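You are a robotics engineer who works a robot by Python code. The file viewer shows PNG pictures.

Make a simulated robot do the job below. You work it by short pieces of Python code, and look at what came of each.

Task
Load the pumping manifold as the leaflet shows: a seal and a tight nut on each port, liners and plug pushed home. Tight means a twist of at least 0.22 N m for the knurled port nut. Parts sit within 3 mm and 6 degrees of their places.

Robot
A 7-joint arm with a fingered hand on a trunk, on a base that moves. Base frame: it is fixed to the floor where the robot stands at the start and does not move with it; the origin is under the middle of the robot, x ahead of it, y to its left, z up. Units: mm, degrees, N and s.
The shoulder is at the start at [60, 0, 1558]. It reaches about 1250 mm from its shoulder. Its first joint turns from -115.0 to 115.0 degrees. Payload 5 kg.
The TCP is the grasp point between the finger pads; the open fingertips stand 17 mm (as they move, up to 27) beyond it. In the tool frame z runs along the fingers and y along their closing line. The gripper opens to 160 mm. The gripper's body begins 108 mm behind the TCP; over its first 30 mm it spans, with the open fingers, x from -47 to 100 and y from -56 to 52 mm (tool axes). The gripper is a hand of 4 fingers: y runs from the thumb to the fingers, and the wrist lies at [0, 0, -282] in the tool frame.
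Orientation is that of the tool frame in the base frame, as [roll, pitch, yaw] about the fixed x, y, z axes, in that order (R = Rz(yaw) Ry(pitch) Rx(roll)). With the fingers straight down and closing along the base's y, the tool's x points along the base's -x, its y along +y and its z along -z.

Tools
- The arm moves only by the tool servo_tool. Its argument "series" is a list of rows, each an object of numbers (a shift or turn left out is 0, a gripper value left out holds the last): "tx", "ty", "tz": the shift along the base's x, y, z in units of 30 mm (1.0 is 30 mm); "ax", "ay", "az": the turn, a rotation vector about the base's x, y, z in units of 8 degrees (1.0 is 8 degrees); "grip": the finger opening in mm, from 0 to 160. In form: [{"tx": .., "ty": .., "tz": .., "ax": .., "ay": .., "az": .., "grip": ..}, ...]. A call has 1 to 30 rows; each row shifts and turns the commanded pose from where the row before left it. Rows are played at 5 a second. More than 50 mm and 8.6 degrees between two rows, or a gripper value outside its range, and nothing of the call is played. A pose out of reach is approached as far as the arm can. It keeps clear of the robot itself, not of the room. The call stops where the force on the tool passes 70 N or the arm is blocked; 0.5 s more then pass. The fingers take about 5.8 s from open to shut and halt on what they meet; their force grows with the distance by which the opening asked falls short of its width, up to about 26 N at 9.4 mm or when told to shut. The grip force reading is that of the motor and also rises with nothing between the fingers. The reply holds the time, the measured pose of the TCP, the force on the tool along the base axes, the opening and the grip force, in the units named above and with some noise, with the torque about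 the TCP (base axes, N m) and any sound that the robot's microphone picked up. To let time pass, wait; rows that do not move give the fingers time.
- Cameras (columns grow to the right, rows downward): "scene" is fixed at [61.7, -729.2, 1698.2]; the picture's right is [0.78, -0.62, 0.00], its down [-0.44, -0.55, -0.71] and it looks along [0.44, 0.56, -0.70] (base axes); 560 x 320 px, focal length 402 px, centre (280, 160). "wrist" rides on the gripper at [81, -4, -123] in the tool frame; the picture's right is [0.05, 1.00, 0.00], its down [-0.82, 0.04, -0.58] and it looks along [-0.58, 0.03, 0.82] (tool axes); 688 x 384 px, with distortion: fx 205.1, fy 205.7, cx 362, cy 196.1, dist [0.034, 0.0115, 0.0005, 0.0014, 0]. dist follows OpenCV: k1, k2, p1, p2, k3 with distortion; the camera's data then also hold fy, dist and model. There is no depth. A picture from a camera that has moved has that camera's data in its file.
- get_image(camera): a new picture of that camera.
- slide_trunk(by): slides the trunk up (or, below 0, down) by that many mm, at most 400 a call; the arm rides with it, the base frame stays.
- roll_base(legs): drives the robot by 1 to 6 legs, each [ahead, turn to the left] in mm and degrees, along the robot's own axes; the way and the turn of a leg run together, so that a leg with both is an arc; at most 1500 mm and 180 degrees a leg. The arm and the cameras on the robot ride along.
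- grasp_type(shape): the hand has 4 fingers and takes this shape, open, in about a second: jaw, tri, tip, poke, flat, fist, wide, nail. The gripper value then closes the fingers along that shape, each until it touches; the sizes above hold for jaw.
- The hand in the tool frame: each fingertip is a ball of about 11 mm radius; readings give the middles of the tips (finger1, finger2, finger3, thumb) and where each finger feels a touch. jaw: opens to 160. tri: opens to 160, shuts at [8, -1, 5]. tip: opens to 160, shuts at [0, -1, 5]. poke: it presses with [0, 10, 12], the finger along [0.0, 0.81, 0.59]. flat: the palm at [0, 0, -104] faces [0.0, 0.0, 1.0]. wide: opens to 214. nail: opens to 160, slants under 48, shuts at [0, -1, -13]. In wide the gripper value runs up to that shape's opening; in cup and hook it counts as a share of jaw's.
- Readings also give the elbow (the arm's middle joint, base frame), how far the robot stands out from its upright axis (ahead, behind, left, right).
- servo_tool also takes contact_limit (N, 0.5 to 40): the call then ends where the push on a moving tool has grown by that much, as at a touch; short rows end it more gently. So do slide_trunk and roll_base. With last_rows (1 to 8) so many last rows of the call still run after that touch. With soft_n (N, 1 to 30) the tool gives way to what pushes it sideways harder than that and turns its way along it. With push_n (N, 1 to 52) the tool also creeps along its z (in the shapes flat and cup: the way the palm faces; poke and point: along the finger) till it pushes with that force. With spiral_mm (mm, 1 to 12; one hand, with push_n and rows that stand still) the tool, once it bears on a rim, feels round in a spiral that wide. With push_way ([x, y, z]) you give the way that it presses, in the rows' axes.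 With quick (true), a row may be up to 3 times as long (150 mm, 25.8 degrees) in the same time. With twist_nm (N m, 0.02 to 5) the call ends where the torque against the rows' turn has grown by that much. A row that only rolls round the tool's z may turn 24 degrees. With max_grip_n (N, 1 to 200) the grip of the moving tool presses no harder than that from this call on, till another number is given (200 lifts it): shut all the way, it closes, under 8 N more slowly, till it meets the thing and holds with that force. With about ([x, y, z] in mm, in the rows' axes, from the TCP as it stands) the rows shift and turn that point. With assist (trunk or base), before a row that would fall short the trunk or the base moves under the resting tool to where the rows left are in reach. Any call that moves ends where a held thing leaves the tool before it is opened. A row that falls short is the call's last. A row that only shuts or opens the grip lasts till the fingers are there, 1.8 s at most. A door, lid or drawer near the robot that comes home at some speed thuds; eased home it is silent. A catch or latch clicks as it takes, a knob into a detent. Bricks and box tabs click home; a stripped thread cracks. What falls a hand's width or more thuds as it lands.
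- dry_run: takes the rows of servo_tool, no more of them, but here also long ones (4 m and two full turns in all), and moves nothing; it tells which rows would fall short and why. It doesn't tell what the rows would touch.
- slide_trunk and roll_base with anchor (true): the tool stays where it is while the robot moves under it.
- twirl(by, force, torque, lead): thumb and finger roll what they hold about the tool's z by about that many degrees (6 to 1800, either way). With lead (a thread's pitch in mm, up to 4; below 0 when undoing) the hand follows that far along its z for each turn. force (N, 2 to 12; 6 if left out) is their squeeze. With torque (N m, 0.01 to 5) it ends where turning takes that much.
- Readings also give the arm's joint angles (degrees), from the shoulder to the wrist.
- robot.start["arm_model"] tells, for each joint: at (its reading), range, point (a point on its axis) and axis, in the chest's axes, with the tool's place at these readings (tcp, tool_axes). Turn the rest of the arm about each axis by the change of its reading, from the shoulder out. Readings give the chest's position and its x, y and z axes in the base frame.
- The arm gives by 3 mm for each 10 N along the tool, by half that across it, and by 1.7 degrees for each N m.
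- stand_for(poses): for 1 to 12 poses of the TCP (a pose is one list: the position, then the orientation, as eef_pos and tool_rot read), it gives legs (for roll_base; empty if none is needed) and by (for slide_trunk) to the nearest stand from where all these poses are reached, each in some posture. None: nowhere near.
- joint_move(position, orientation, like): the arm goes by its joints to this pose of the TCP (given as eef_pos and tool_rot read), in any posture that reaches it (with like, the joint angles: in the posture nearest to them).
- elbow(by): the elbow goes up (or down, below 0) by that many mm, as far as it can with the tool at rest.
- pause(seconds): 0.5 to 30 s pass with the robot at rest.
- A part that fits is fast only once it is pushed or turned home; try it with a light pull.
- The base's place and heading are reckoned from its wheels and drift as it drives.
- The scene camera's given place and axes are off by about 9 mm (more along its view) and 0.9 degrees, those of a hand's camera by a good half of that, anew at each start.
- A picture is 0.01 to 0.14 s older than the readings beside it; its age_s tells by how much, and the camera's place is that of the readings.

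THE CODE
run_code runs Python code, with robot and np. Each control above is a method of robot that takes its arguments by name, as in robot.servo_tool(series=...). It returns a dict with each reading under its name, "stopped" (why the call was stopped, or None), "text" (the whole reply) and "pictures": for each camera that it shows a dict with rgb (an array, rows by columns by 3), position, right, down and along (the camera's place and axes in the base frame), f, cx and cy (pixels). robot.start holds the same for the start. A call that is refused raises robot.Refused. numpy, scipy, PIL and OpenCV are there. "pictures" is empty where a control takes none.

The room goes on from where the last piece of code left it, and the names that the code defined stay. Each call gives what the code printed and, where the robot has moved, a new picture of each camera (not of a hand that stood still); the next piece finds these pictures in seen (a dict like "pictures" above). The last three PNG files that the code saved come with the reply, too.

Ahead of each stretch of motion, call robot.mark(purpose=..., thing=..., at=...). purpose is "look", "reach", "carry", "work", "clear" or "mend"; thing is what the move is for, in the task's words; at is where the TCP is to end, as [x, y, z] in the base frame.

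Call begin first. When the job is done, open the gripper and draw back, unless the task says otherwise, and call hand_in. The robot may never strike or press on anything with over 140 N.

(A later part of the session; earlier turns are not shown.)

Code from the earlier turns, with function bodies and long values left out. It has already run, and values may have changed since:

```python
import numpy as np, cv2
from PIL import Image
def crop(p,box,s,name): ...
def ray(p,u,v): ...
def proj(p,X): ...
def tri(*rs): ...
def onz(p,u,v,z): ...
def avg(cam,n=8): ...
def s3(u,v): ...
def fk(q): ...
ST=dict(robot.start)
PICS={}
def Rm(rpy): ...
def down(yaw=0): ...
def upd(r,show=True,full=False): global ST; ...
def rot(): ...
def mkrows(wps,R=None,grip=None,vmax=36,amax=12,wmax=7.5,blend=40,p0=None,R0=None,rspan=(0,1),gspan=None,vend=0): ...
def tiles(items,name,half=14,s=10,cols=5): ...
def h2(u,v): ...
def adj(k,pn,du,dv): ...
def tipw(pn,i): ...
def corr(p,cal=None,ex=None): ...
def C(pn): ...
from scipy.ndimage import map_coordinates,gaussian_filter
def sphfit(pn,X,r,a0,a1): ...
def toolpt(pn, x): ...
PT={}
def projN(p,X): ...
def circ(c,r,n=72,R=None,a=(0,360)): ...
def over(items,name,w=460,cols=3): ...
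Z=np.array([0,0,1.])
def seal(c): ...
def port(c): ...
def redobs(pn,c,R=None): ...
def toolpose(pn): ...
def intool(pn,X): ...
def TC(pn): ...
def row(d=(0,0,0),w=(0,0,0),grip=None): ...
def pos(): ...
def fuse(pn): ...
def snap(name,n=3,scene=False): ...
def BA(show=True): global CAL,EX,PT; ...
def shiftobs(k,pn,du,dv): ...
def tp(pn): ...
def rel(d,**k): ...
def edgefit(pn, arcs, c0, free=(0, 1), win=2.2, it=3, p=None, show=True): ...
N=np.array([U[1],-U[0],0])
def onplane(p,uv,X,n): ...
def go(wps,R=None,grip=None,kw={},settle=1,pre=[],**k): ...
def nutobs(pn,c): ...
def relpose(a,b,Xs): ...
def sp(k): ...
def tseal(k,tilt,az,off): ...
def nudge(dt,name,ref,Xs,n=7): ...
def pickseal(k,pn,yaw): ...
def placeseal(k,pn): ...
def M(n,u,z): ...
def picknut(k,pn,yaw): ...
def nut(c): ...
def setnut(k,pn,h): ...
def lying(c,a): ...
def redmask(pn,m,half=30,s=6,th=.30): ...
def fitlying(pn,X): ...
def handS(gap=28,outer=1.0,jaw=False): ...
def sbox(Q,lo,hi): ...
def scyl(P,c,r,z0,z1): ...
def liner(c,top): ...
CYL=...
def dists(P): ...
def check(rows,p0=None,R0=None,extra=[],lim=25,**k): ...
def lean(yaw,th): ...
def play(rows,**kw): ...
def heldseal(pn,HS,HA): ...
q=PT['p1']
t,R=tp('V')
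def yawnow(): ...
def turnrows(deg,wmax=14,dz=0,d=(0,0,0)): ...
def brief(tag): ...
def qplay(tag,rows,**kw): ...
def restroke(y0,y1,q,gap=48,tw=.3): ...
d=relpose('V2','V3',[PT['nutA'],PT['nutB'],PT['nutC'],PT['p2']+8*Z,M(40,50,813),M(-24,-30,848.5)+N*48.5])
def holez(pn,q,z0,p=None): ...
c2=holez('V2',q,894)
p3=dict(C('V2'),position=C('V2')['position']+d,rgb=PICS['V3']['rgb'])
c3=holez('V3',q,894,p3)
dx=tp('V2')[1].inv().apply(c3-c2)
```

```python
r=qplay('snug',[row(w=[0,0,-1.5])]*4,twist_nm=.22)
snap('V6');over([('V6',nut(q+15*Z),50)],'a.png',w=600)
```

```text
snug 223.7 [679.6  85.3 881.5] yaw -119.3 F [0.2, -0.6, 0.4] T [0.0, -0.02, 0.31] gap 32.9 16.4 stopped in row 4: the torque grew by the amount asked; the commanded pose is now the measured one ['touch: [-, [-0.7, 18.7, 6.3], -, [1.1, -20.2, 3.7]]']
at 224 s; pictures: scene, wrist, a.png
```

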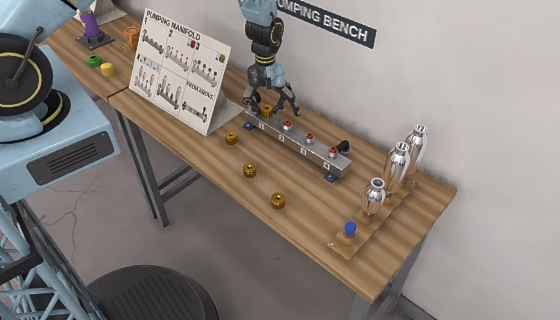

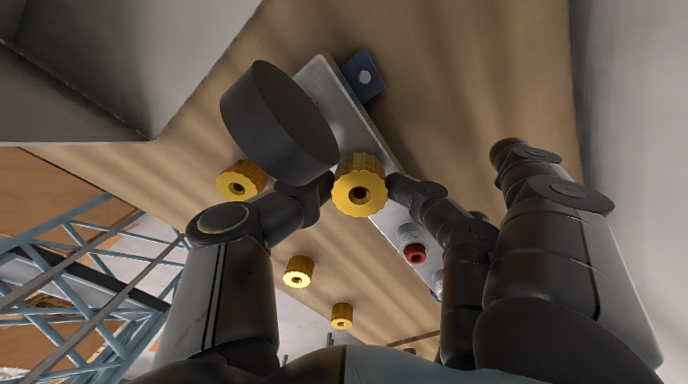

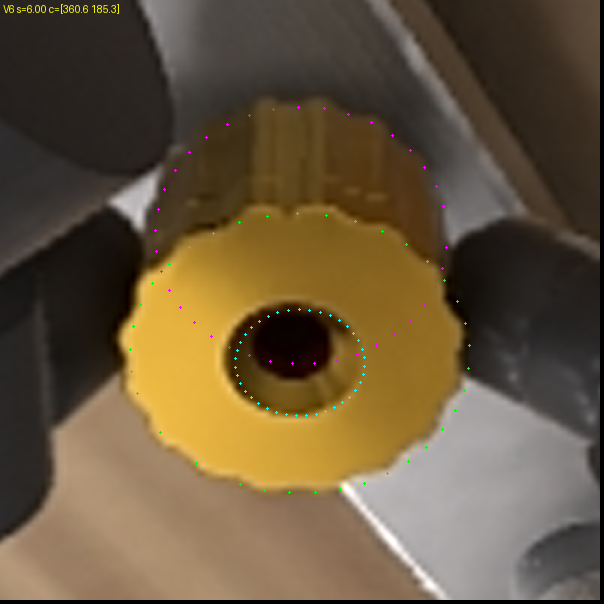

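```python
CYL['p1']=[(PT['p1'],20,848,889.5)]
q=PT['p2']
check(turnrows(-360),[q[0],q[1],886.5],down(76),gap=48,jaw=True,lim=40)
p=pos();robot.mark(purpose='clear',thing='knurled port nut',at=[p[0],p[1],925])
r=play([row(grip=50)]+rel([0,0,44],vmax=16,amax=8))
s=PT['nutA'];robot.mark(purpose='reach',thing='knurled port nut',at=[s[0],s[1],826])
r=upd(robot.grasp_type(shape='jaw'))
p=pos();rows=mkrows([[s[0]+10,s[1]-25,930],[s[0],s[1],860]],down(-55),grip=52,vmax=14,amax=6,blend=50,rspan=(.0,.9))
check(rows,gap=160,jaw=True);X,R=check(rows,gap=52,jaw=True);check(rel([0,0,-34]),X,R,gap=52,jaw=True)
```

```text
27 {'manifold': (21.0, 'thumb', 2), 'p1': (2.3, 'f1', 7), 'p2': (10.5, 'mid', 16), 'p3': (15.8, 'f1', 20)}
t: 226.9 | eef_pos: [678.9, 83.5, 924.9] | tool_rot: [179.8, 0.1, 60.1] | force: [0.2, 0.7, -0.2] | ft_torque: [0.01, -0.02, 0.04] | finger_gap: 50.0 | grasp_force: 0.0 | shape: tip | fingertips: [[30.2, 124.6, -14.7], [0.3, 35.6, 6.0], [-29.8, 125.2, -14.4], [-0.7, -38.1, 3.8]] | joint angles: [-4.4, 50.8, 4.3, 107.7, -9.6, 21.7, 46.0] | joints allow a turn about the tool's z of: [190.0, -260.0]
t: 227.8 | eef_pos: [678.9, 83.5, 925.0] | tool_rot: [179.8, 0.1, 60.1] | force: [0.1, -0.2, 0.2] | ft_torque: [-0.02, -0.03, 0.0] | finger_gap: 160.1 | grasp_force: 0.1 | shape: jaw | fingertips: [[30.4, 93.1, 5.1], [-0.2, 89.1, 6.9], [-30.2, 91.8, 5.8], [-1.0, -88.1, 5.3]] | joint angles: [-4.4, 50.8, 4.3, 107.7, -9.6, 21.7, 46.0]
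15 {'leaflet': (6.3, 'f1', 14), 'p1': (2.5, 'f3', 10), 'gauge': (-11.9, 'f1', 8), 'manifold': (-4.0, 'f3', 14)}
15 {'gauge': (5.4, 'f1', 5), 'p1': (19.0, 'mid', 1), 'leaflet': (10.9, 'f1', 14), 'nutA': (19.1, 'mid', 14)}
4 {'leaflet': (11.1, 'f1', 0), 'nutA': (5.3, 'mid', 3), 'table': (8.3, 'thumb', 3), 'manifold': (20.2, 'f3', 3)}
at 228 s; pictures: scene, wrist
```

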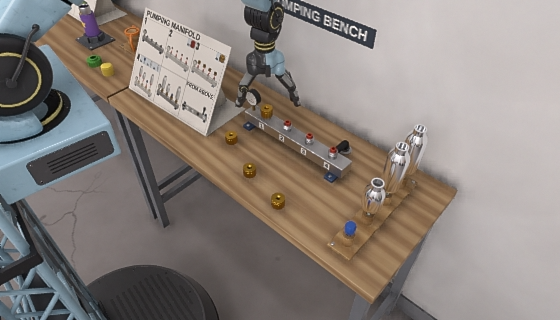

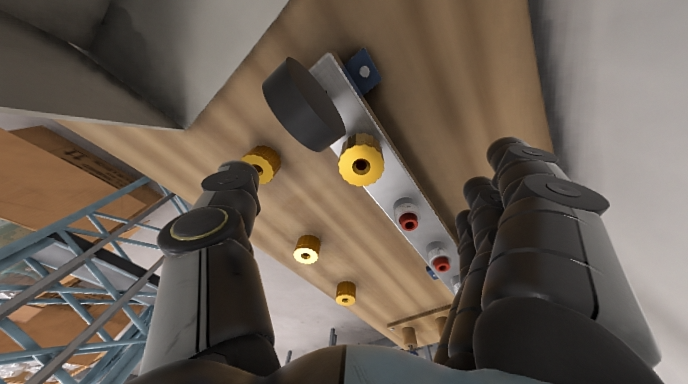

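```python
p=pos();rows=mkrows([[655,55,962],[570,65,940],[s[0],s[1]-8,890],[s[0],s[1],860]],down(59),grip=52,vmax=14,amax=6,wmax=8.5,blend=[30,40,20],rspan=(.0,.8))
print(sum(r_['az'] for r_ in rows)*8)
X,R=check(rows[:6],gap=150,jaw=True);X,R=check(rows[6:12],X,R,gap=130,jaw=True);X,R=check(rows[12:20],X,R,gap=100,jaw=True);X,R=check(rows[20:],X,R,gap=54,jaw=True);check(rel([0,0,-34]),X,R,gap=52,jaw=True)
```

```text
178.8994869304559
6 {}
6 {'gauge': (15.1, 'f1', 3)}
8 {'gauge': (22.2, 'f3', 1)}
9 {'leaflet': (13.6, 'f3', 8), 'nutA': (19.8, 'mid', 8)}
4 {'leaflet': (7.6, 'f3', 3), 'nutA': (5.4, 'thumb', 3), 'table': (8.3, 'thumb', 3)}
at 228 s; pictures: none, as the robot has not moved
```

```python
r=play(rows+[row()]);snap('X');print(tp('X')[0],s)
over([('X',nut(PT['nutA']),50)],'a.png',w=600)
```

```text
t: 233.9 | eef_pos: [552.5, 108.1, 860.0] | tool_rot: [179.8, 0.0, -121.1] | force: [-0.3, -0.2, -0.3] | ft_torque: [-0.02, 0.0, 0.03] | finger_gap: 51.8 | grasp_force: 0.2 | shape: jaw | fingertips: [[29.7, 36.3, 5.8], [-0.4, 36.2, 5.4], [-29.9, 36.0, 6.2], [-0.2, -37.8, 4.0]] | joint angles: [10.4, 57.6, 25.3, 122.2, -82.1, 21.2, -63.5] | joints allow a turn about the tool's z of: [360.0, -110.0]
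[552.47752834 108.72724241 860.93514387] [552.08010274 108.81322893 829.10681888]
at 234 s; pictures: scene, wrist, a.png
```

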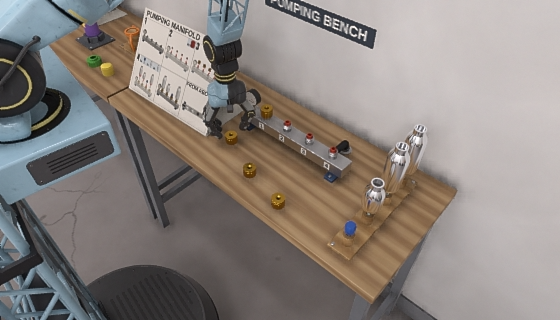

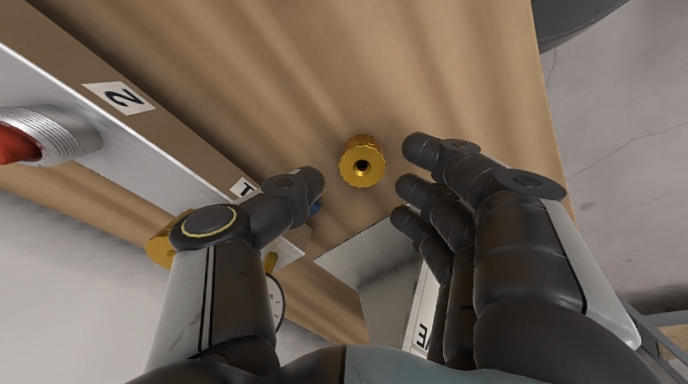

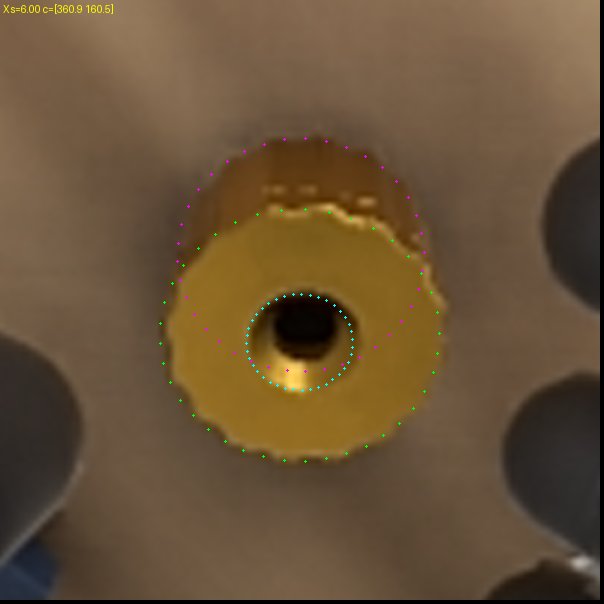

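```python
for uv,x in [((457,144),41),((523,181),42)]: print(onplane(TC('X'),uv,[x,0,0],np.array([1.,0,0])))
def nutc(pn,c): return edgefit(pn,[(0,7.7,(0,360),1)],c,win=3)
def picknut(k,pn,yaw):
    t,R=tp(pn);c=nutc(pn,[PT[k][0],PT[k][1],828.7]);assert np.linalg.norm((c-PT[k])[:2])<3
    e=c+R.apply([0,.4,0])-t;e[2]=826.5-t[2]
    r=play(rel(e,R=down(yaw),vmax=12,amax=6)+[row(grip=0),row(grip=0)],max_grip_n=12)
    snap(pn+'2');t,R=tp(pn+'2');c=nutc(pn+'2',c);h=R.inv().apply(c-t);print(t,'held',h)
    over([(pn+'2',nut(c),50)],'b.png',w=500)
    assert 28<r['finger_gap']<42 and r['grasp_force']>6 and np.abs(h[:2]).max()<3.5
    return h
h=picknut('nutA','X',59);CYL.pop('nutA')
p=pos();q=PT['p2']
robot.mark(purpose='carry',thing='knurled port nut',at=[q[0],q[1],892])
rows=mkrows([[p[0],p[1]-8,925],[q[0],q[1],940],[q[0],q[1],920]],down(80),vmax=26,amax=8,blend=[45,16],rspan=(.3,.9));check(rows,gap=36,jaw=True,extra=[[0,0,12,23]])
r=play(rows+[row(),row()]);snap('Y',scene=True);t,R=tp('Y');print(t)
over([('Y',nut(t+R.apply(h))+port(q),50),('Ys',nut(t+R.apply(h))+port(q))],'a.png',w=640)
```

```text
[ 41.   51.5 -13.5]
[ 42.   61.2 -53.9]
X edge [551.47 109.15 828.7 ] n 38 rms 0.15 mean -0.11
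t: 238.5 | eef_pos: [551.8, 109.0, 827.2] | tool_rot: [179.8, 0.0, -121.1] | force: [1.1, -0.9, 1.0] | mean force: [0.69, -0.46, 0.44] | ft_torque: [0.01, 0.03, 0.02] | finger_gap: 18.9 | grasp_force: 11.6 | shape: jaw | fingertips: [[29.6, 0.3, 3.9], [-0.1, 30.0, 6.3], [-30.2, 1.0, 4.0], [-0.3, -27.3, 3.4]] | touch: [-, [-1.0, 21.4, 7.1], -, [2.1, -17.3, 5.3]] | joint angles: [7.9, 60.8, 22.2, 120.6, -88.0, 19.1, -57.7] | joints allow a turn about the tool's z of: [360.0, -110.0]
X2 edge [549.52 111.13 828.7 ] n 45 rms 0.41 mean -0.09
[551.22125048 108.91897116 827.47173713] held [-1.01863274  2.60577822 -1.21941341]
Traceback (most recent call last):
  File "code74", line 12, in <module>
    h=picknut('nutA','X',59);CYL.pop('nutA')
  File "code74", line 10, in picknut
    assert 28<r['finger_gap']<42 and r['grasp_force']>6 and np.abs(h[:2]).max()<3.5
           ^^^^^^^^^^^^^^^^^^^^^^^^^^^^^^^^^^^^^^^^^^^^^^^^^^^^^^^^^^^^^^^^^^^^^^^^
AssertionError
at 239 s; pictures: scene, wrist, b.png
```

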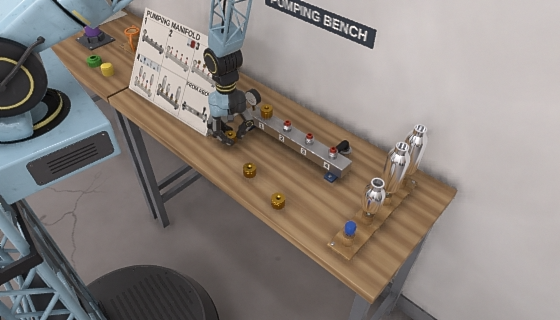

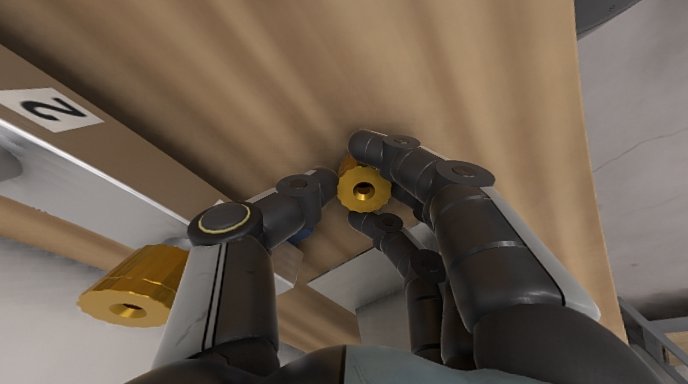

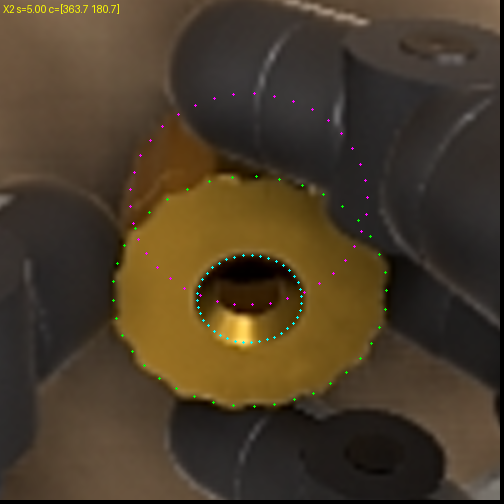

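```python
h=np.array([-.8,2.4,-1.3]);CYL.pop('nutA')
p=pos();q=PT['p2'];o=q-down(80).apply(h)
robot.mark(purpose='carry',thing='knurled port nut',at=[q[0],q[1],892])
rows=mkrows([[p[0],p[1]-8,925],[o[0],o[1],940],[o[0],o[1],920]],down(80),vmax=26,amax=8,blend=[45,16],rspan=(.3,.9));check(rows,gap=36,jaw=True,extra=[[0,0,12,23]])
r=play(rows+[row(),row()]);snap('Y',scene=True);t,R=tp('Y');print(t)
c=nutc('Y',t+R.apply(h));h=R.inv().apply(c-t);print(h,c-q)
over([('Y',nut(c)+port(q),50),('Ys',nut(c)+port(q)),('Y',[(PT['p3']+8*Z,9),(PT['p3'],12.5)])],'a.png',w=500)
```

```text
14 {'table': (-6.7, 'held', 0), 'leaflet': (10.1, 'f3', 0), 'p2': (3.0, 'held', 13)}
t: 241.9 | eef_pos: [696.3, -4.8, 919.9] | tool_rot: [-179.5, -0.2, -99.6] | force: [-1.1, 0.6, -2.0] | mean force: [-0.14, -0.52, -1.85] | ft_torque: [0.0, 0.01, -0.02] | finger_gap: 17.9 | grasp_force: 12.1 | shape: jaw | fingertips: [[30.0, -0.9, 3.4], [-0.1, 30.0, 6.3], [-30.4, -1.1, 2.6], [-0.1, -27.7, 3.9]] | touch: [-, [-1.6, 22.1, 6.7], -, [1.5, -16.7, 5.7]] | joint angles: [31.0, 61.3, 40.3, 105.9, -64.7, 39.1, -120.9] | joints allow a turn about the tool's z of: [360.0, -50.0]
[695.92813772  -5.93528075 920.79801808]
Y edge [693.4   -5.26 922.08] n 39 rms 0.21 mean -0.17
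[-0.23627783  2.59037651 -1.29952295] [ 0.22087755 -0.28439223 48.08275916]
at 242 s; pictures: scene, wrist, a.png
```

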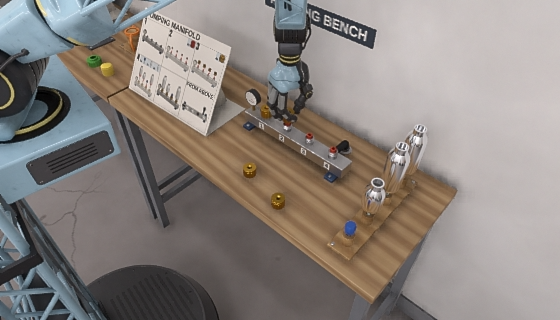

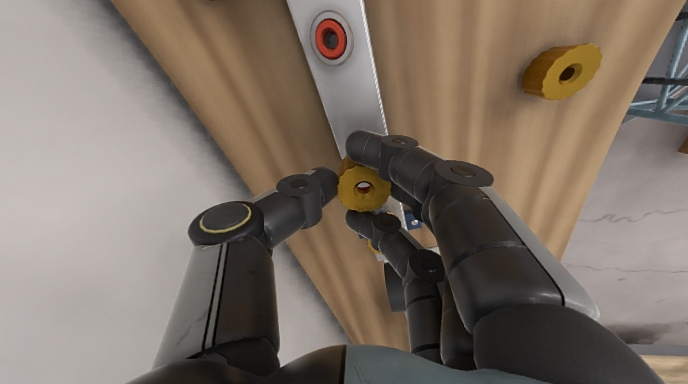

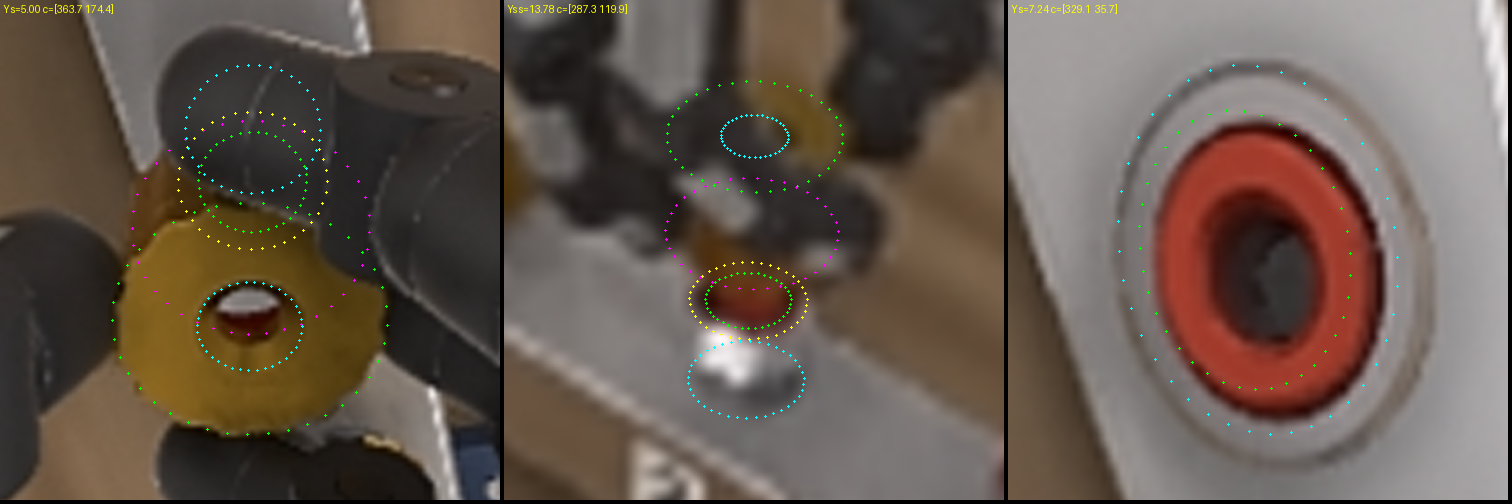

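```python
def lowernut(e,name,q,h):
    rows=rel([e[0],e[1],-8],vmax=5,amax=5,vend=4)+rel([0,0,e[2]+8+2],vmax=4,amax=9,vend=2)+[row([0,0,-1.5])]*9
    r=play(rows,contact_limit=3.5)
    snap(name);t,R=tp(name);print(t,'nut bottom under rim',q[2]-(t[2]-h[2]-28))
    return t,R
e=q+R.apply([-.9,1.5,0])-(c+R.apply([0,0,28]));print(e)
t,R=lowernut(e,'Y2',q,h)
over([('Y2',nut(t+R.apply(h)),50),('Y2',[(PT['p3']+8*Z,9),(PT['p3'],12.5)])],'a.png',w=500)
```

```text
[ -1.7608918    1.56217411 -20.09962799]
t: 244.9 | eef_pos: [693.9, -5.7, 893.2] | tool_rot: [-179.5, -0.2, -99.6] | force: [1.3, -1.9, -0.4] | ft_torque: [0.0, -0.05, 0.03] | finger_gap: 17.8 | grasp_force: 12.1 | shape: jaw | fingertips: [[30.0, -0.9, 3.4], [-0.1, 28.9, 6.5], [-30.4, -1.1, 2.6], [0.1, -27.5, 4.0]] | touch: [-, [-1.2, 20.6, 6.7], -, [0.5, -17.7, 6.4]] | joint angles: [29.5, 63.2, 38.2, 105.3, -66.5, 37.2, -119.4] | joints allow a turn about the tool's z of: [360.0, -60.0] | stopped in row 12: the force on the tool changed by as much as was asked; the commanded pose now lies on the row's line, as far along as the tool got
STOPPED stopped in row 12: the force on the tool changed by as much as was asked; the commanded pose now lies on the row's line, as far along as the tool got
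[693.54080415  -5.04092311 893.43732357] nut bottom under rim 7.255540809364788
at 245 s; pictures: scene, wrist, a.png
```

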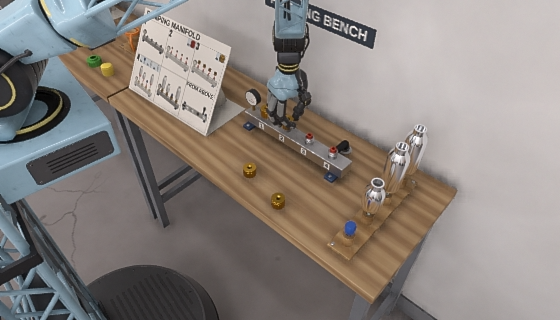

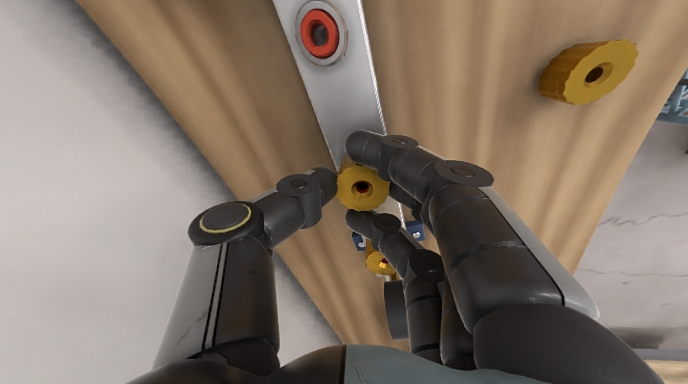

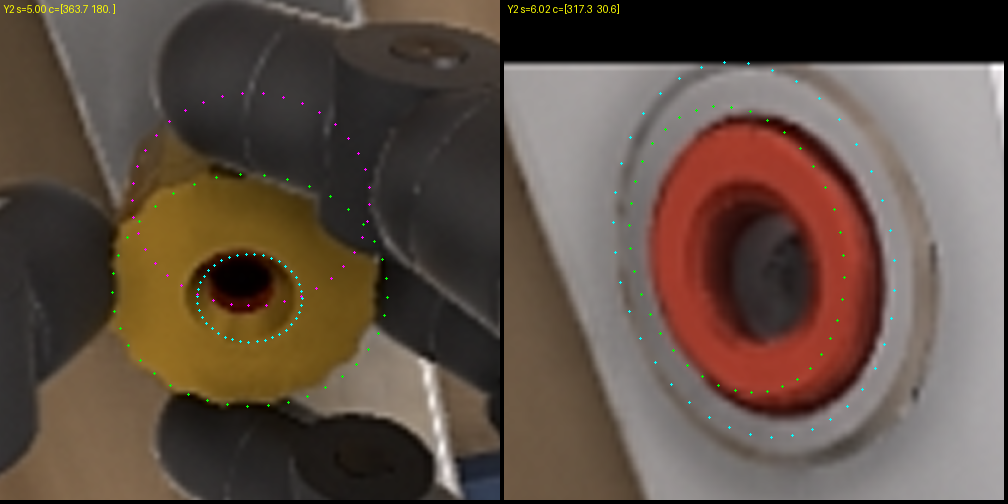

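```python
robot.mark(purpose='work',thing='knurled port nut',at=[q[0],q[1],888])
r=play(turnrows(-330,wmax=19,dz=-1.4),twist_nm=.3)
snap('Y3');t,R=tp('Y3');c=nutc('Y3',q+19.3*Z);print(t,R.inv().apply(c-t))
over([('Y3',nut(c),50)],'a.png',w=500)
```

```text
t: 249.2 | eef_pos: [694.2, -5.6, 892.5] | tool_rot: [-179.7, 0.1, -70.0] | force: [0.1, 0.5, 0.6] | ft_torque: [0.02, 0.01, 0.02] | finger_gap: 17.6 | grasp_force: 11.6 | shape: jaw | fingertips: [[30.0, -0.9, 3.4], [0.4, 30.2, 6.8], [-30.4, -1.1, 2.6], [0.0, -26.6, 4.1]] | touch: [-, [-0.6, 22.3, 7.3], -, [1.7, -17.5, 5.6]] | joint angles: [-18.2, 57.9, -24.0, 104.9, 48.4, 27.8, 120.2] | joints allow a turn about the tool's z of: [70.0, -360.0]
Y3 edge [692.33  -5.01 893.29] n 38 rms 0.41 mean -0.07
[694.46965047  -5.06810637 893.13226522] [-0.78999251  1.99367729 -0.16927129]
at 249 s; pictures: scene, wrist, a.png
```

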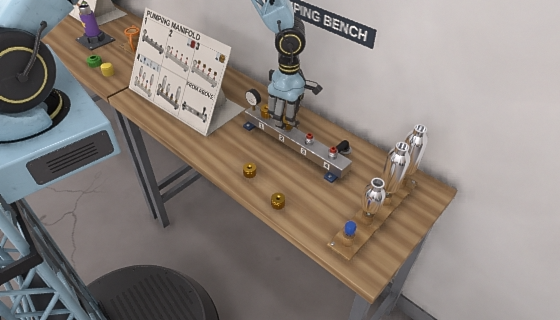

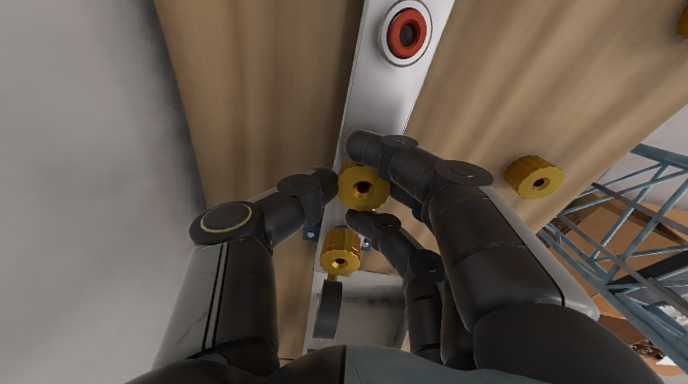

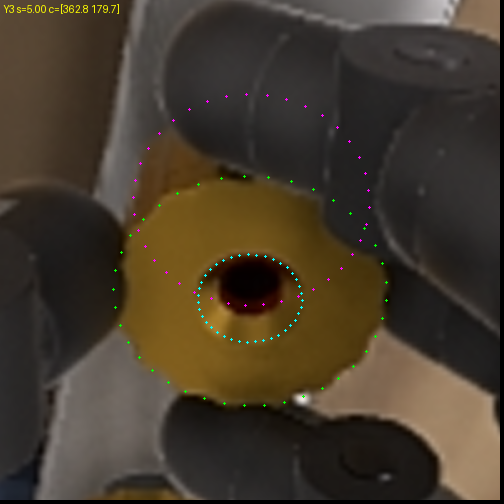

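```python
def jstroke(back,fwd,q,wmax=19,z=None,tw=.3):
    d=np.zeros(3);e=q-pos();d[:2]=.5*e[:2]
    if z is not None:d[2]=.7*(z-pos()[2])
    r=qplay('back',[row(grip=47)]+turnrows(back,wmax=23.5,d=d))
    assert not r['stopped'] and np.linalg.norm((pos()-q)[:2])<4
    r=qplay('turn',[row(grip=22)]+turnrows(-fwd,wmax=wmax,dz=-1.5*fwd/360),twist_nm=tw,max_grip_n=17);return r
for z in(891.5,890.5):
    r=jstroke(330,330,q,z=z)
    if r['stopped']:break
print(r['fingertips'])
snap('Y4');over([('Y4',nut(q+16.5*Z),50)],'a.png',w=500)
```

```text
back 254.3 [695.2  -4.1 890. ] yaw 80.4 F [-0.2, -0.9, -0.2] T [0.05, -0.02, -0.02] gap 47.9 0.2 None []
turn 259.3 [696.1  -3.7 889.1] yaw 110.2 F [1.1, 3.0, -0.4] T [-0.01, 0.05, 0.03] gap 28.0 16.0 None ['touch: [-, [-0.8, 23.1, 6.2], -, [0.7, -16.5, 5.2]]']
back 264.9 [693.5  -4.6 890.3] yaw 80.5 F [0.1, -0.6, 0.9] T [-0.01, 0.06, -0.02] gap 47.5 0.0 None []
turn 270.2 [696.1  -4.6 888.1] yaw 110.2 F [4.0, 1.8, -0.2] T [0.01, -0.06, 0.02] gap 29.9 17.0 None ['touch: [-, [-1.2, 22.0, 5.6], -, [-0.5, -17.8, 4.0]]']
[[29.4, 16.7, 4.2], [0.1, 30.3, 7.1], [-30.7, 16.5, 3.9], [-0.1, -27.7, 4.4]]
at 270 s; pictures: scene, wrist, a.png
```

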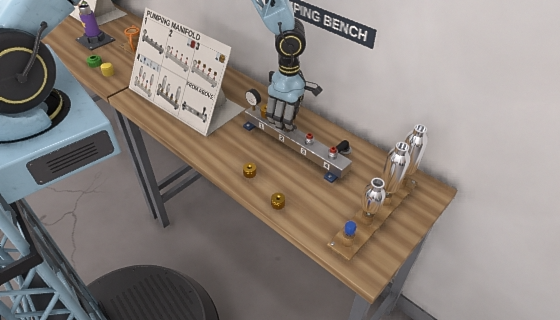

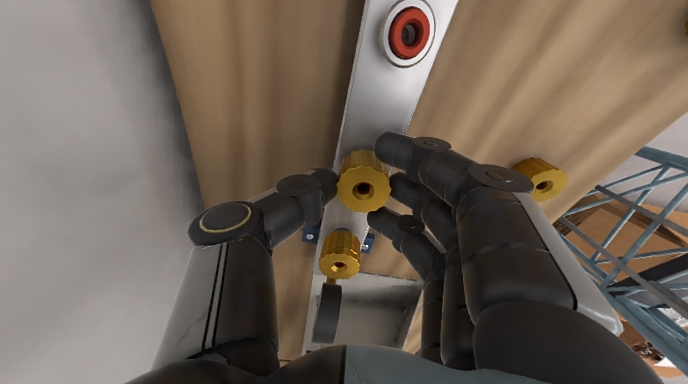

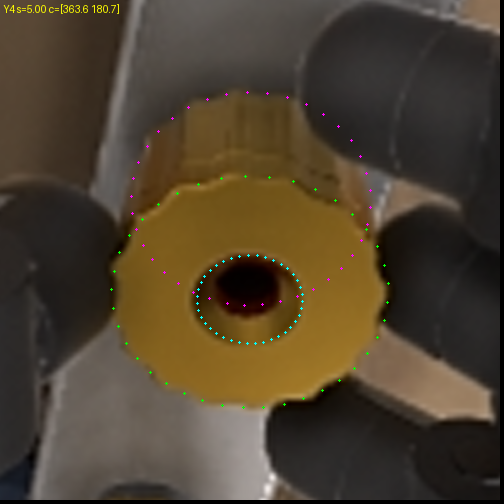

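```python
r=jstroke(330,300,q,wmax=11,z=889,tw=.28)
print(r['fingertips'])
snap('Y5');over([('Y5',nut(q+15*Z),50)],'a.png',w=500)
```

```text
back 275.7 [691.6  -4.1 888.6] yaw 80.1 F [0.1, -0.1, -0.4] T [-0.01, -0.02, 0.04] gap 47.6 0.0 None []
turn 281.6 [689.5  -5.8 888.5] yaw -106.5 F [-1.5, -2.4, 1.2] T [0.01, 0.06, 0.03] gap 27.6 14.9 stopped in row 19: the torque grew by the amount asked; the commanded pose is now the measured one ['touch: [-, [-0.2, 22.3, 6.1], -, [1.1, -17.2, 4.9]]']
[[30.2, 16.4, 3.7], [0.6, 30.9, 6.9], [-30.7, 16.7, 4.3], [0.9, -26.1, 4.3]]
at 282 s; pictures: scene, wrist, a.png
```

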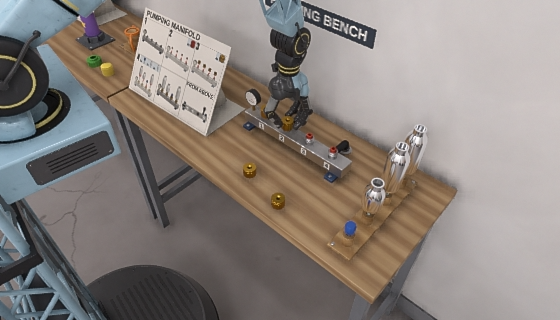

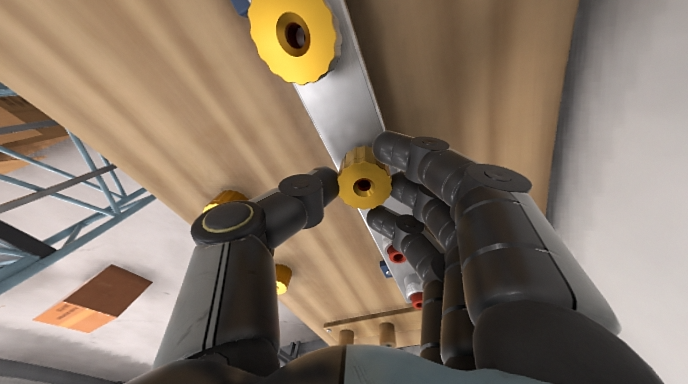

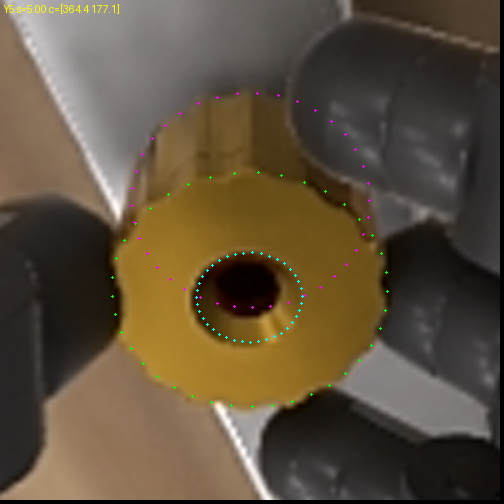

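```python
def snug():
    t0=ST['ft_torque'][2];return qplay('snug',[row(w=[0,0,-2])]*10,twist_nm=float(max(.08,.35-t0)))
r=snug();print(r['fingertips'])
```

```text
snug 285.0 [688.1  -5.2 888.3] yaw -126.0 F [-5.1, -2.6, 2.3] T [0.04, 0.07, 0.19] gap 26.9 13.4 None ['touch: [-, [1.4, 22.0, 6.4], -, [0.8, -16.5, 4.5]]']
[[30.2, 16.4, 3.7], [0.6, 30.9, 6.9], [-30.7, 16.7, 4.3], [0.4, -26.8, 4.2]]
at 285 s; pictures: scene, wrist
```

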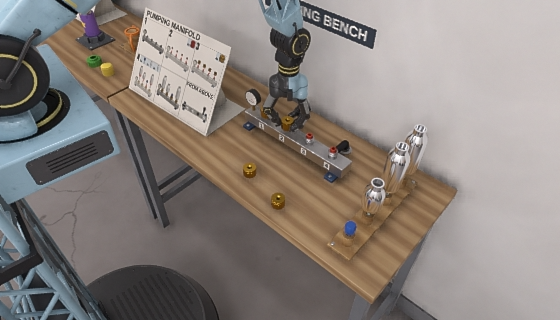

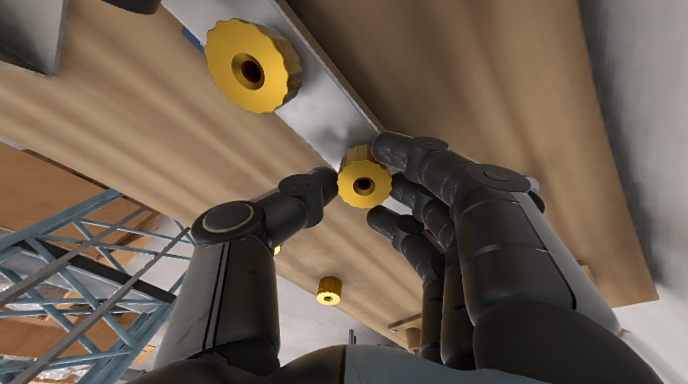

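```python
snap('Y6');t,R=tp('Y6');c=nutc('Y6',q+15*Z);hh=R.inv().apply(c-t);print(t,c,hh)
d=R.apply([hh[0],hh[1]-2,0])+[0,0,-2]
r=qplay('centre',[row(grip=42),row(d/2),row(d/2),row(grip=0),row(grip=0)],max_grip_n=26);print(r['fingertips'])
snap('Y7')
r=snug();print(r['fingertips']);snap('Y8')
def topview(pn,c,half=26,s=8):
    p=C(pn);gx,gy=np.meshgrid(np.linspace(-half,half,41),np.linspace(half,-half,41))
    UV=projN(p,np.c_[gx.ravel()+c[0],gy.ravel()+c[1],gx.ravel()*0+c[2]]).reshape(41,41,2).astype(np.float32)
    UV=cv2.resize(UV,(2*half*s,2*half*s),interpolation=cv2.INTER_LINEAR);return cv2.remap(p['rgb'],UV[...,0],UV[...,1],cv2.INTER_CUBIC)
Image.fromarray(np.hstack([topview(pn,nutc(pn,q+15*Z)) for pn in('Y5','Y6','Y7','Y8')])).save('a.png')
```

```text
Y6 edge [692.    -4.51 888.99] n 51 rms 0.11 mean -0.21
[688.57964833  -5.06171502 888.44652062] [691.99557288  -4.50635352 888.99238733] [ 2.45396051  2.43014422 -0.58941859]
centre 290.1 [689.9  -2.1 886.2] yaw -126.6 F [-5.9, 2.2, -0.2] T [-0.07, -0.07, -0.06] gap 19.7 26.0 None ['touch: [-, [0.7, 22.7, 7.6], -, [-1.0, -15.6, 4.5]]']
[[29.1, -5.6, 1.4], [0.5, 30.9, 7.2], [-30.2, -2.0, 0.8], [0.2, -25.1, 2.9]]
snug 294.3 [ 6.889e+02 -7.000e-01  8.872e+02] yaw -143.9 F [-2.9, 0.4, 0.6] T [-0.06, -0.05, 0.26] gap 15.0 26.2 stopped in row 10: the torque grew by the amount asked; the commanded pose is now the measured one ['touch: [-, [-1.0, 24.9, 9.3], -, [0.8, -13.7, 4.3]]']
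[[29.7, -8.3, -0.1], [-0.5, 31.8, 8.0], [-29.9, -4.4, 1.9], [-0.7, -24.3, 2.8]]
Y5 edge [692.52  -5.22 888.99] n 40 rms 0.34 mean -0.17
Y6 edge [692.    -4.51 888.99] n 51 rms 0.11 mean -0.21
Y7 edge [691.92  -5.35 888.99] n 51 rms 0.46 mean -0.13
Y8 edge [692.19  -4.56 888.99] n 51 rms 0.11 mean -0.23
at 294 s; pictures: scene, wrist, a.png
```

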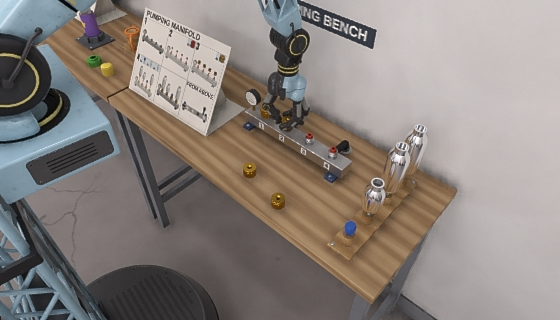

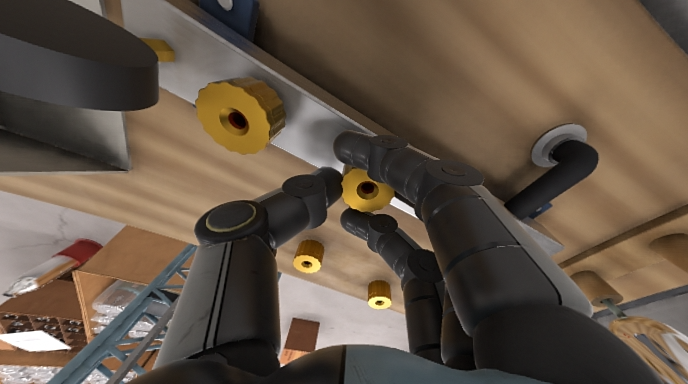

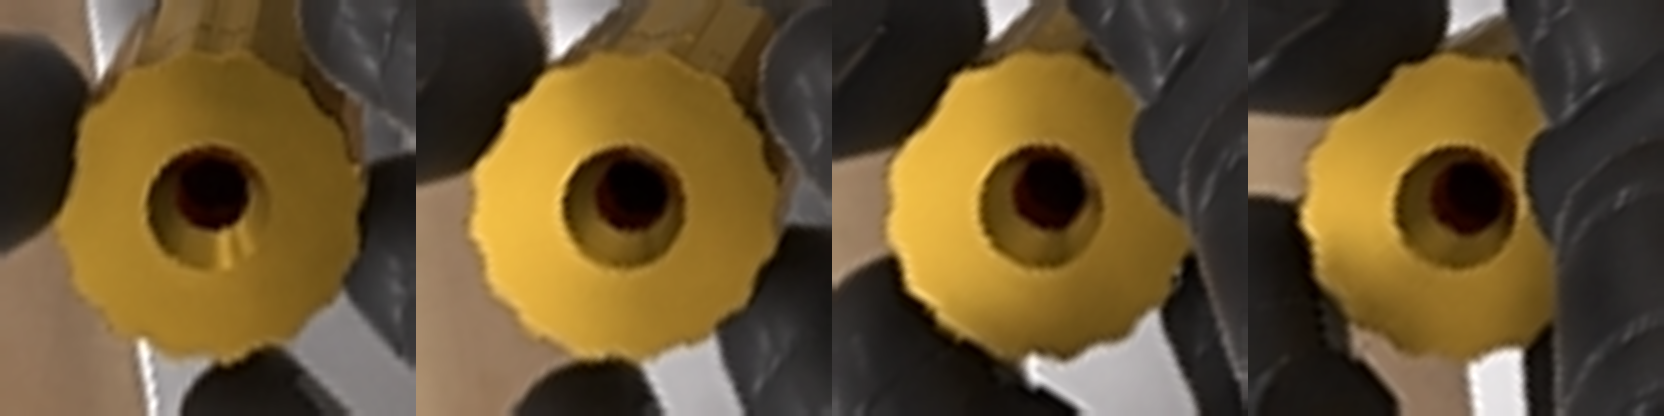

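```python
r=qplay('snug',[row(w=[0,0,-1.5])]*5+[row()],twist_nm=.16)
```

```text
snug 295.2 [688.3  -1.5 887.1] yaw -145.2 F [-0.9, 1.4, -0.1] T [-0.03, -0.06, 0.28] gap 14.7 25.5 stopped in row 3: the torque grew by the amount asked; the commanded pose is now the measured one ['touch: [-, [-1.1, 24.6, 8.9], -, [1.4, -13.8, 4.6]]']
at 295 s; pictures: scene, wrist
```

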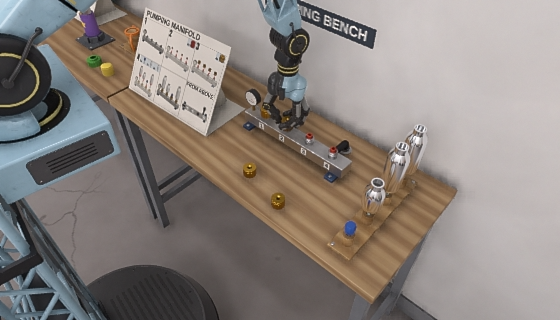

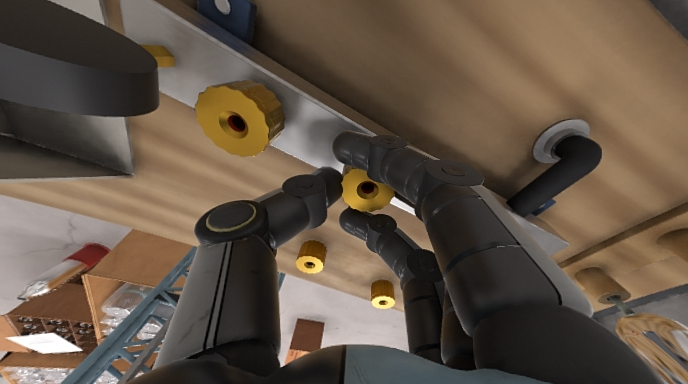

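```python
CYL['p2']=[(PT['p2'],20,848,889.5)]
p=pos();robot.mark(purpose='clear',thing='knurled port nut',at=[p[0],p[1],920])
e=q-p;e[2]=0
r=qplay('open',[row(e*.5,grip=50),row(grip=50)])
s=PT['nutB'];p=pos();robot.mark(purpose='reach',thing='knurled port nut',at=[s[0],s[1],826])
rows=mkrows([[p[0],p[1],928],[s[0],s[1],915],[s[0],s[1],858]],down(-35),vmax=24,amax=9,wmax=8.5,blend=[18,45],rspan=(.12,.97))
X,R=check(rows,gap=50,jaw=True)
r=qplay('to nut',rows+[row()]);snap('Z');t,R=tp('Z');c=nutc('Z',[s[0],s[1],828.7]);print(t)
over([('Z',nut(c),50)],'a.png',w=500)
```

```text
open 296.1 [691.   -3.2 887.5] yaw -145.7 F [-3.1, 1.1, -0.1] T [0.0, 0.02, 0.03] gap 19.6 0.1 None ['touch: [-, -, -, [0.9, -16.8, 4.8]]']
18 {'manifold': (23.4, 'mid', 0), 'p1': (18.7, 'thumb', 0), 'p2': (1.7, 'mid', 0), 'p3': (18.7, 'f3', 0), 'nutB': (16.8, 'mid', 17)}
to nut 300.2 [514.1 -46.  857.4] yaw -35.2 F [0.6, -0.6, -0.5] T [-0.01, 0.01, -0.01] gap 50.1 0.0 None []
Z edge [512.08 -45.47 828.7 ] n 37 rms 0.13 mean -0.08
[513.76717942 -45.63407138 857.44647111]
at 300 s; pictures: scene, wrist, a.png
```

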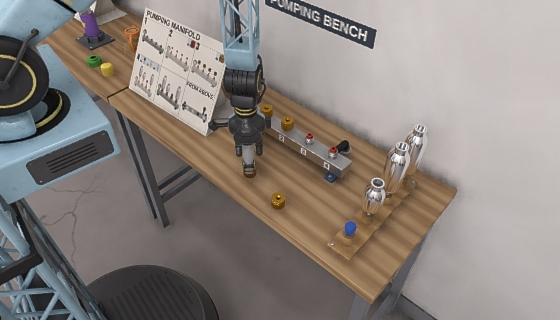

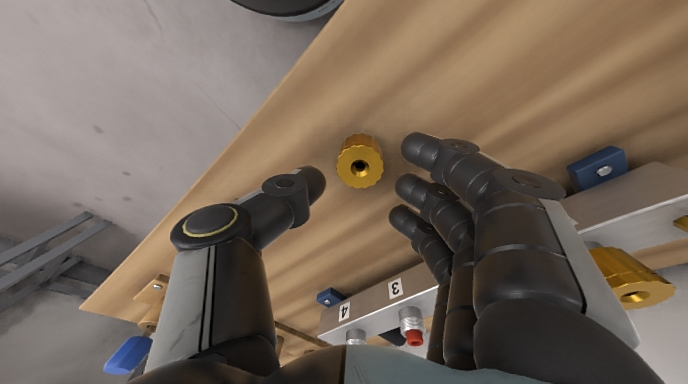

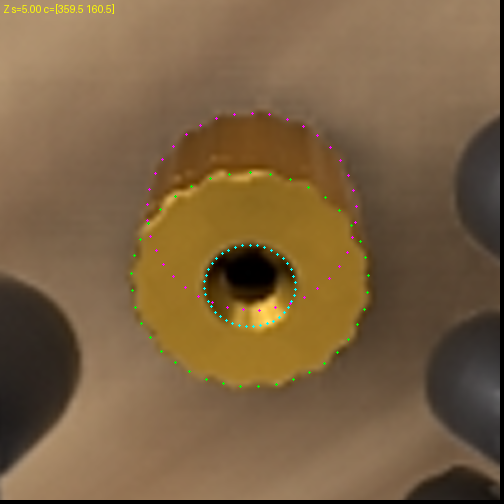

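```python
def picknut(k,pn,yaw):
    t,R=tp(pn);c=nutc(pn,[PT[k][0],PT[k][1],828.7]);assert np.linalg.norm((c-PT[k])[:2])<3
    e=c+R.apply([0,-1.2,0])-t;e[2]=826.2-t[2]
    r=qplay('grip',rel(e,R=down(yaw),vmax=12,amax=6)+[row(grip=22),row(grip=22)],max_grip_n=14)
    snap(pn+'2');t,R=tp(pn+'2');c=nutc(pn+'2',c);h=R.inv().apply(c-t);print(t,'held',h)
    assert 22<r['finger_gap']<42 and r['grasp_force']>8 and np.abs(h[:2]).max()<3.8
    CYL.pop(k);return h
def carrynut(q,h,name,ref):
    p=pos();o=q-down(80).apply(h)
    robot.mark(purpose='carry',thing='knurled port nut',at=[q[0],q[1],892])
    rows=mkrows([[p[0],p[1],915],[o[0],o[1],942],[o[0],o[1],920]],down(80),vmax=26,amax=8,wmax=8.5,blend=[45,16],rspan=(.08,.95));check(rows,gap=36,jaw=True,extra=[[0,0,8,21]])
    r=qplay('carry',rows+[row(),row()]);snap(name,scene=True);t,R=tp(name);print(t)
    c=nutc(name,t+R.apply(h));h=R.inv().apply(c-t);print(h,c-q)
    over([(name,nut(c)+port(q),50),(name+'s',nut(c)+port(q)),(name,ref)],'a.png',w=500)
    return c,h
h=picknut('nutB','Z',-35);q=PT['p3']
c,h=carrynut(q,h,'AA',[(PT['p4']+8*Z,9),(PT['p4'],12.5)])
```

```text
Z edge [512.08 -45.47 828.7 ] n 37 rms 0.13 mean -0.08
grip 303.0 [511.1 -46.1 826.7] yaw -35.2 F [-0.3, -0.4, 0.8] T [0.0, -0.01, 0.01] gap 27.9 13.8 None ['touch: [-, [-0.4, 23.3, 7.2], -, [1.9, -15.6, 4.0]]']
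Z2 edge [510.45 -45.22 828.7 ] n 28 rms 1.42 mean 0.39
[510.64856211 -46.07282252 826.98652599] held [ 0.65477985  0.57553185 -1.71750013]
19 {'table': (-1.7, 'held', 0), 'p3': (9.0, 'held', 18)}
carry 307.3 [708.9 -94.5 919.9] yaw 80.2 F [0.3, 0.3, -1.5] T [0.01, -0.03, 0.03] gap 26.7 13.2 None ['touch: [-, [-1.2, 23.3, 7.8], -, [2.1, -16.3, 4.4]]']
[708.78439772 -94.65690259 920.14639176]
AA edge [707.81 -96.57 921.87] n 23 rms 1.27 mean 0.38
[ 2.06051455  0.63849439 -1.70871003] [ 0.84286253 -2.56616884 47.90794624]
at 307 s; pictures: scene, wrist, a.png
```

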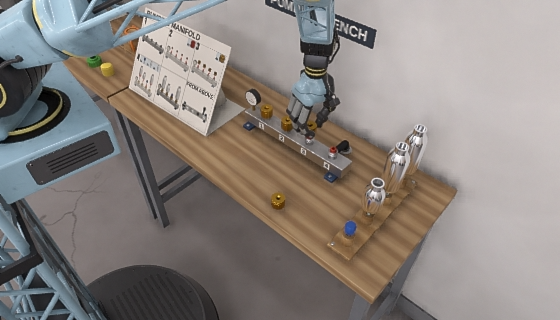

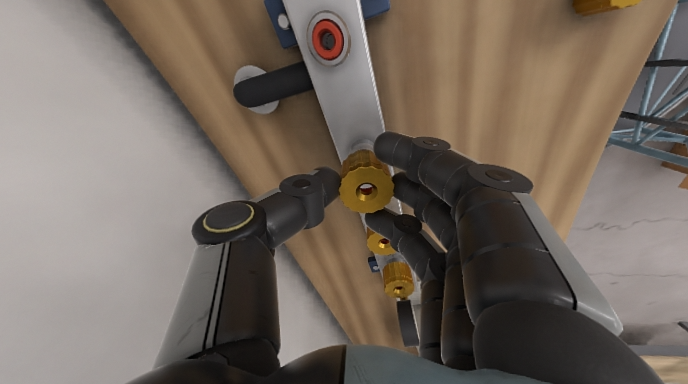

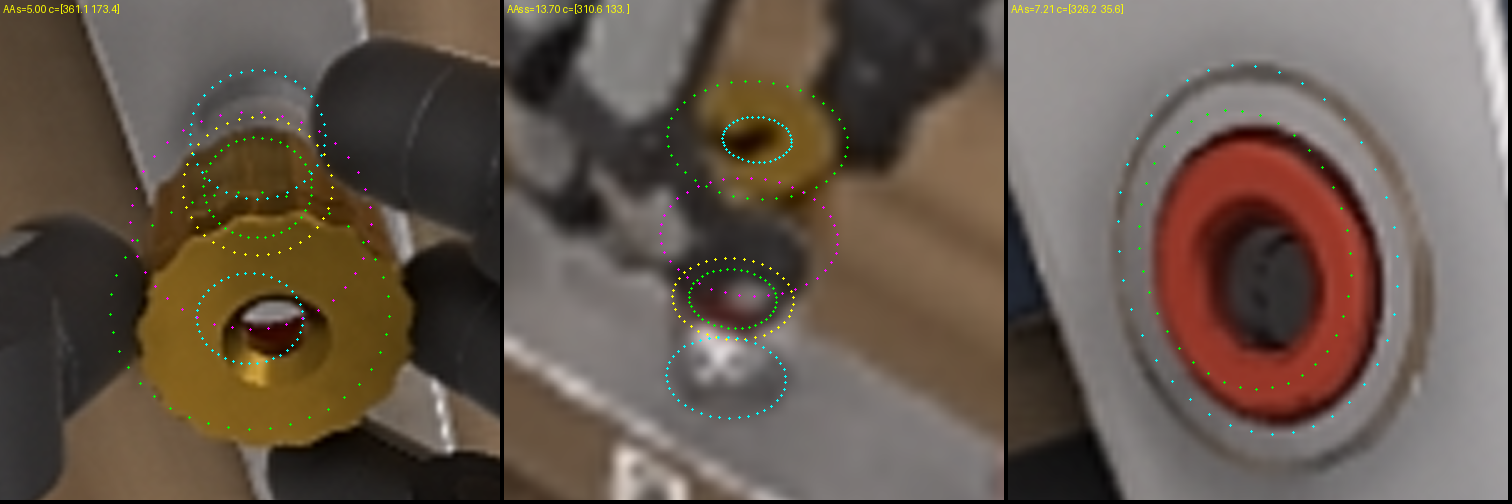

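```python
def nutc(pn,c):
    t,R=tp(pn);best=None;p=C(pn);g_=gaussian_filter(p['rgb'][...,:2].astype(float).mean(2),.6)
    U0=projN(p,circ(c,6.9,36));U1=projN(p,circ(c,8.7,36))
    for du in np.arange(-8,8.1,.5):
        for dv in np.arange(-8,8.1,.5):
            a=map_coordinates(g_,[U0[:,1]+dv,U0[:,0]+du],order=1);b=map_coordinates(g_,[U1[:,1]+dv,U1[:,0]+du],order=1)
            sc=np.minimum(np.abs(a-b),30).mean()-1.5*np.abs(np.diff(b)).mean()
            if best is None or sc>best[0]:best=(sc,du,dv)
    c=onz(p,*(proj(p,c)+best[1:]),c[2]);return edgefit(pn,[(0,7.7,(0,360),1)],c,win=1.5)
t,R=tp('AA');c=nutc('AA',t+R.apply([0,3,-1.7]));h=R.inv().apply(c-t);print(h)
over([('AA',nut(c)+port(q),50)],'b.png',w=500)
assert np.linalg.norm(proj(C('AA'),c)-[366.1,191.8])<1.5
e=q+R.apply([-.3,.5,0])-(c+R.apply([0,0,28]));print(e)
t,R=lowernut(e,'AA2',q,h)
over([('AA2',nut(t+R.apply(h)),50)],'a.png',w=500)
```

```text
AA edge [704.46 -92.77 921.9 ] n 45 rms 0.27 mean -0.18
[-1.1113792   4.58180433 -1.75314508]
[  2.13319417  -0.6889989  -19.94073797]
t: 310.4 | eef_pos: [708.7, -94.7, 891.7] | tool_rot: [179.9, -0.3, -99.8] | force: [-0.9, 0.6, -2.0] | ft_torque: [0.01, -0.04, -0.03] | finger_gap: 26.5 | grasp_force: 12.2 | shape: jaw | fingertips: [[29.7, 17.6, 4.5], [0.6, 30.0, 6.8], [-30.2, 14.2, 4.1], [-0.7, -26.9, 3.9]] | touch: [-, [-1.1, 22.5, 7.6], -, [2.2, -17.4, 4.7]] | joint angles: [38.3, 65.9, 40.9, 101.2, -66.1, 41.2, -129.3] | joints allow a turn about the tool's z of: [360.0, -40.0] | stopped in row 13: the force on the tool changed by as much as was asked; the commanded pose now lies on the row's line, as far along as the tool got
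STOPPED stopped in row 13: the force on the tool changed by as much as was asked; the commanded pose now lies on the row's line, as far along as the tool got
[709.02075044 -94.72768911 891.55491328] nut bottom under rim 8.652824917324438
at 310 s; pictures: scene, wrist, b.png, a.png
```

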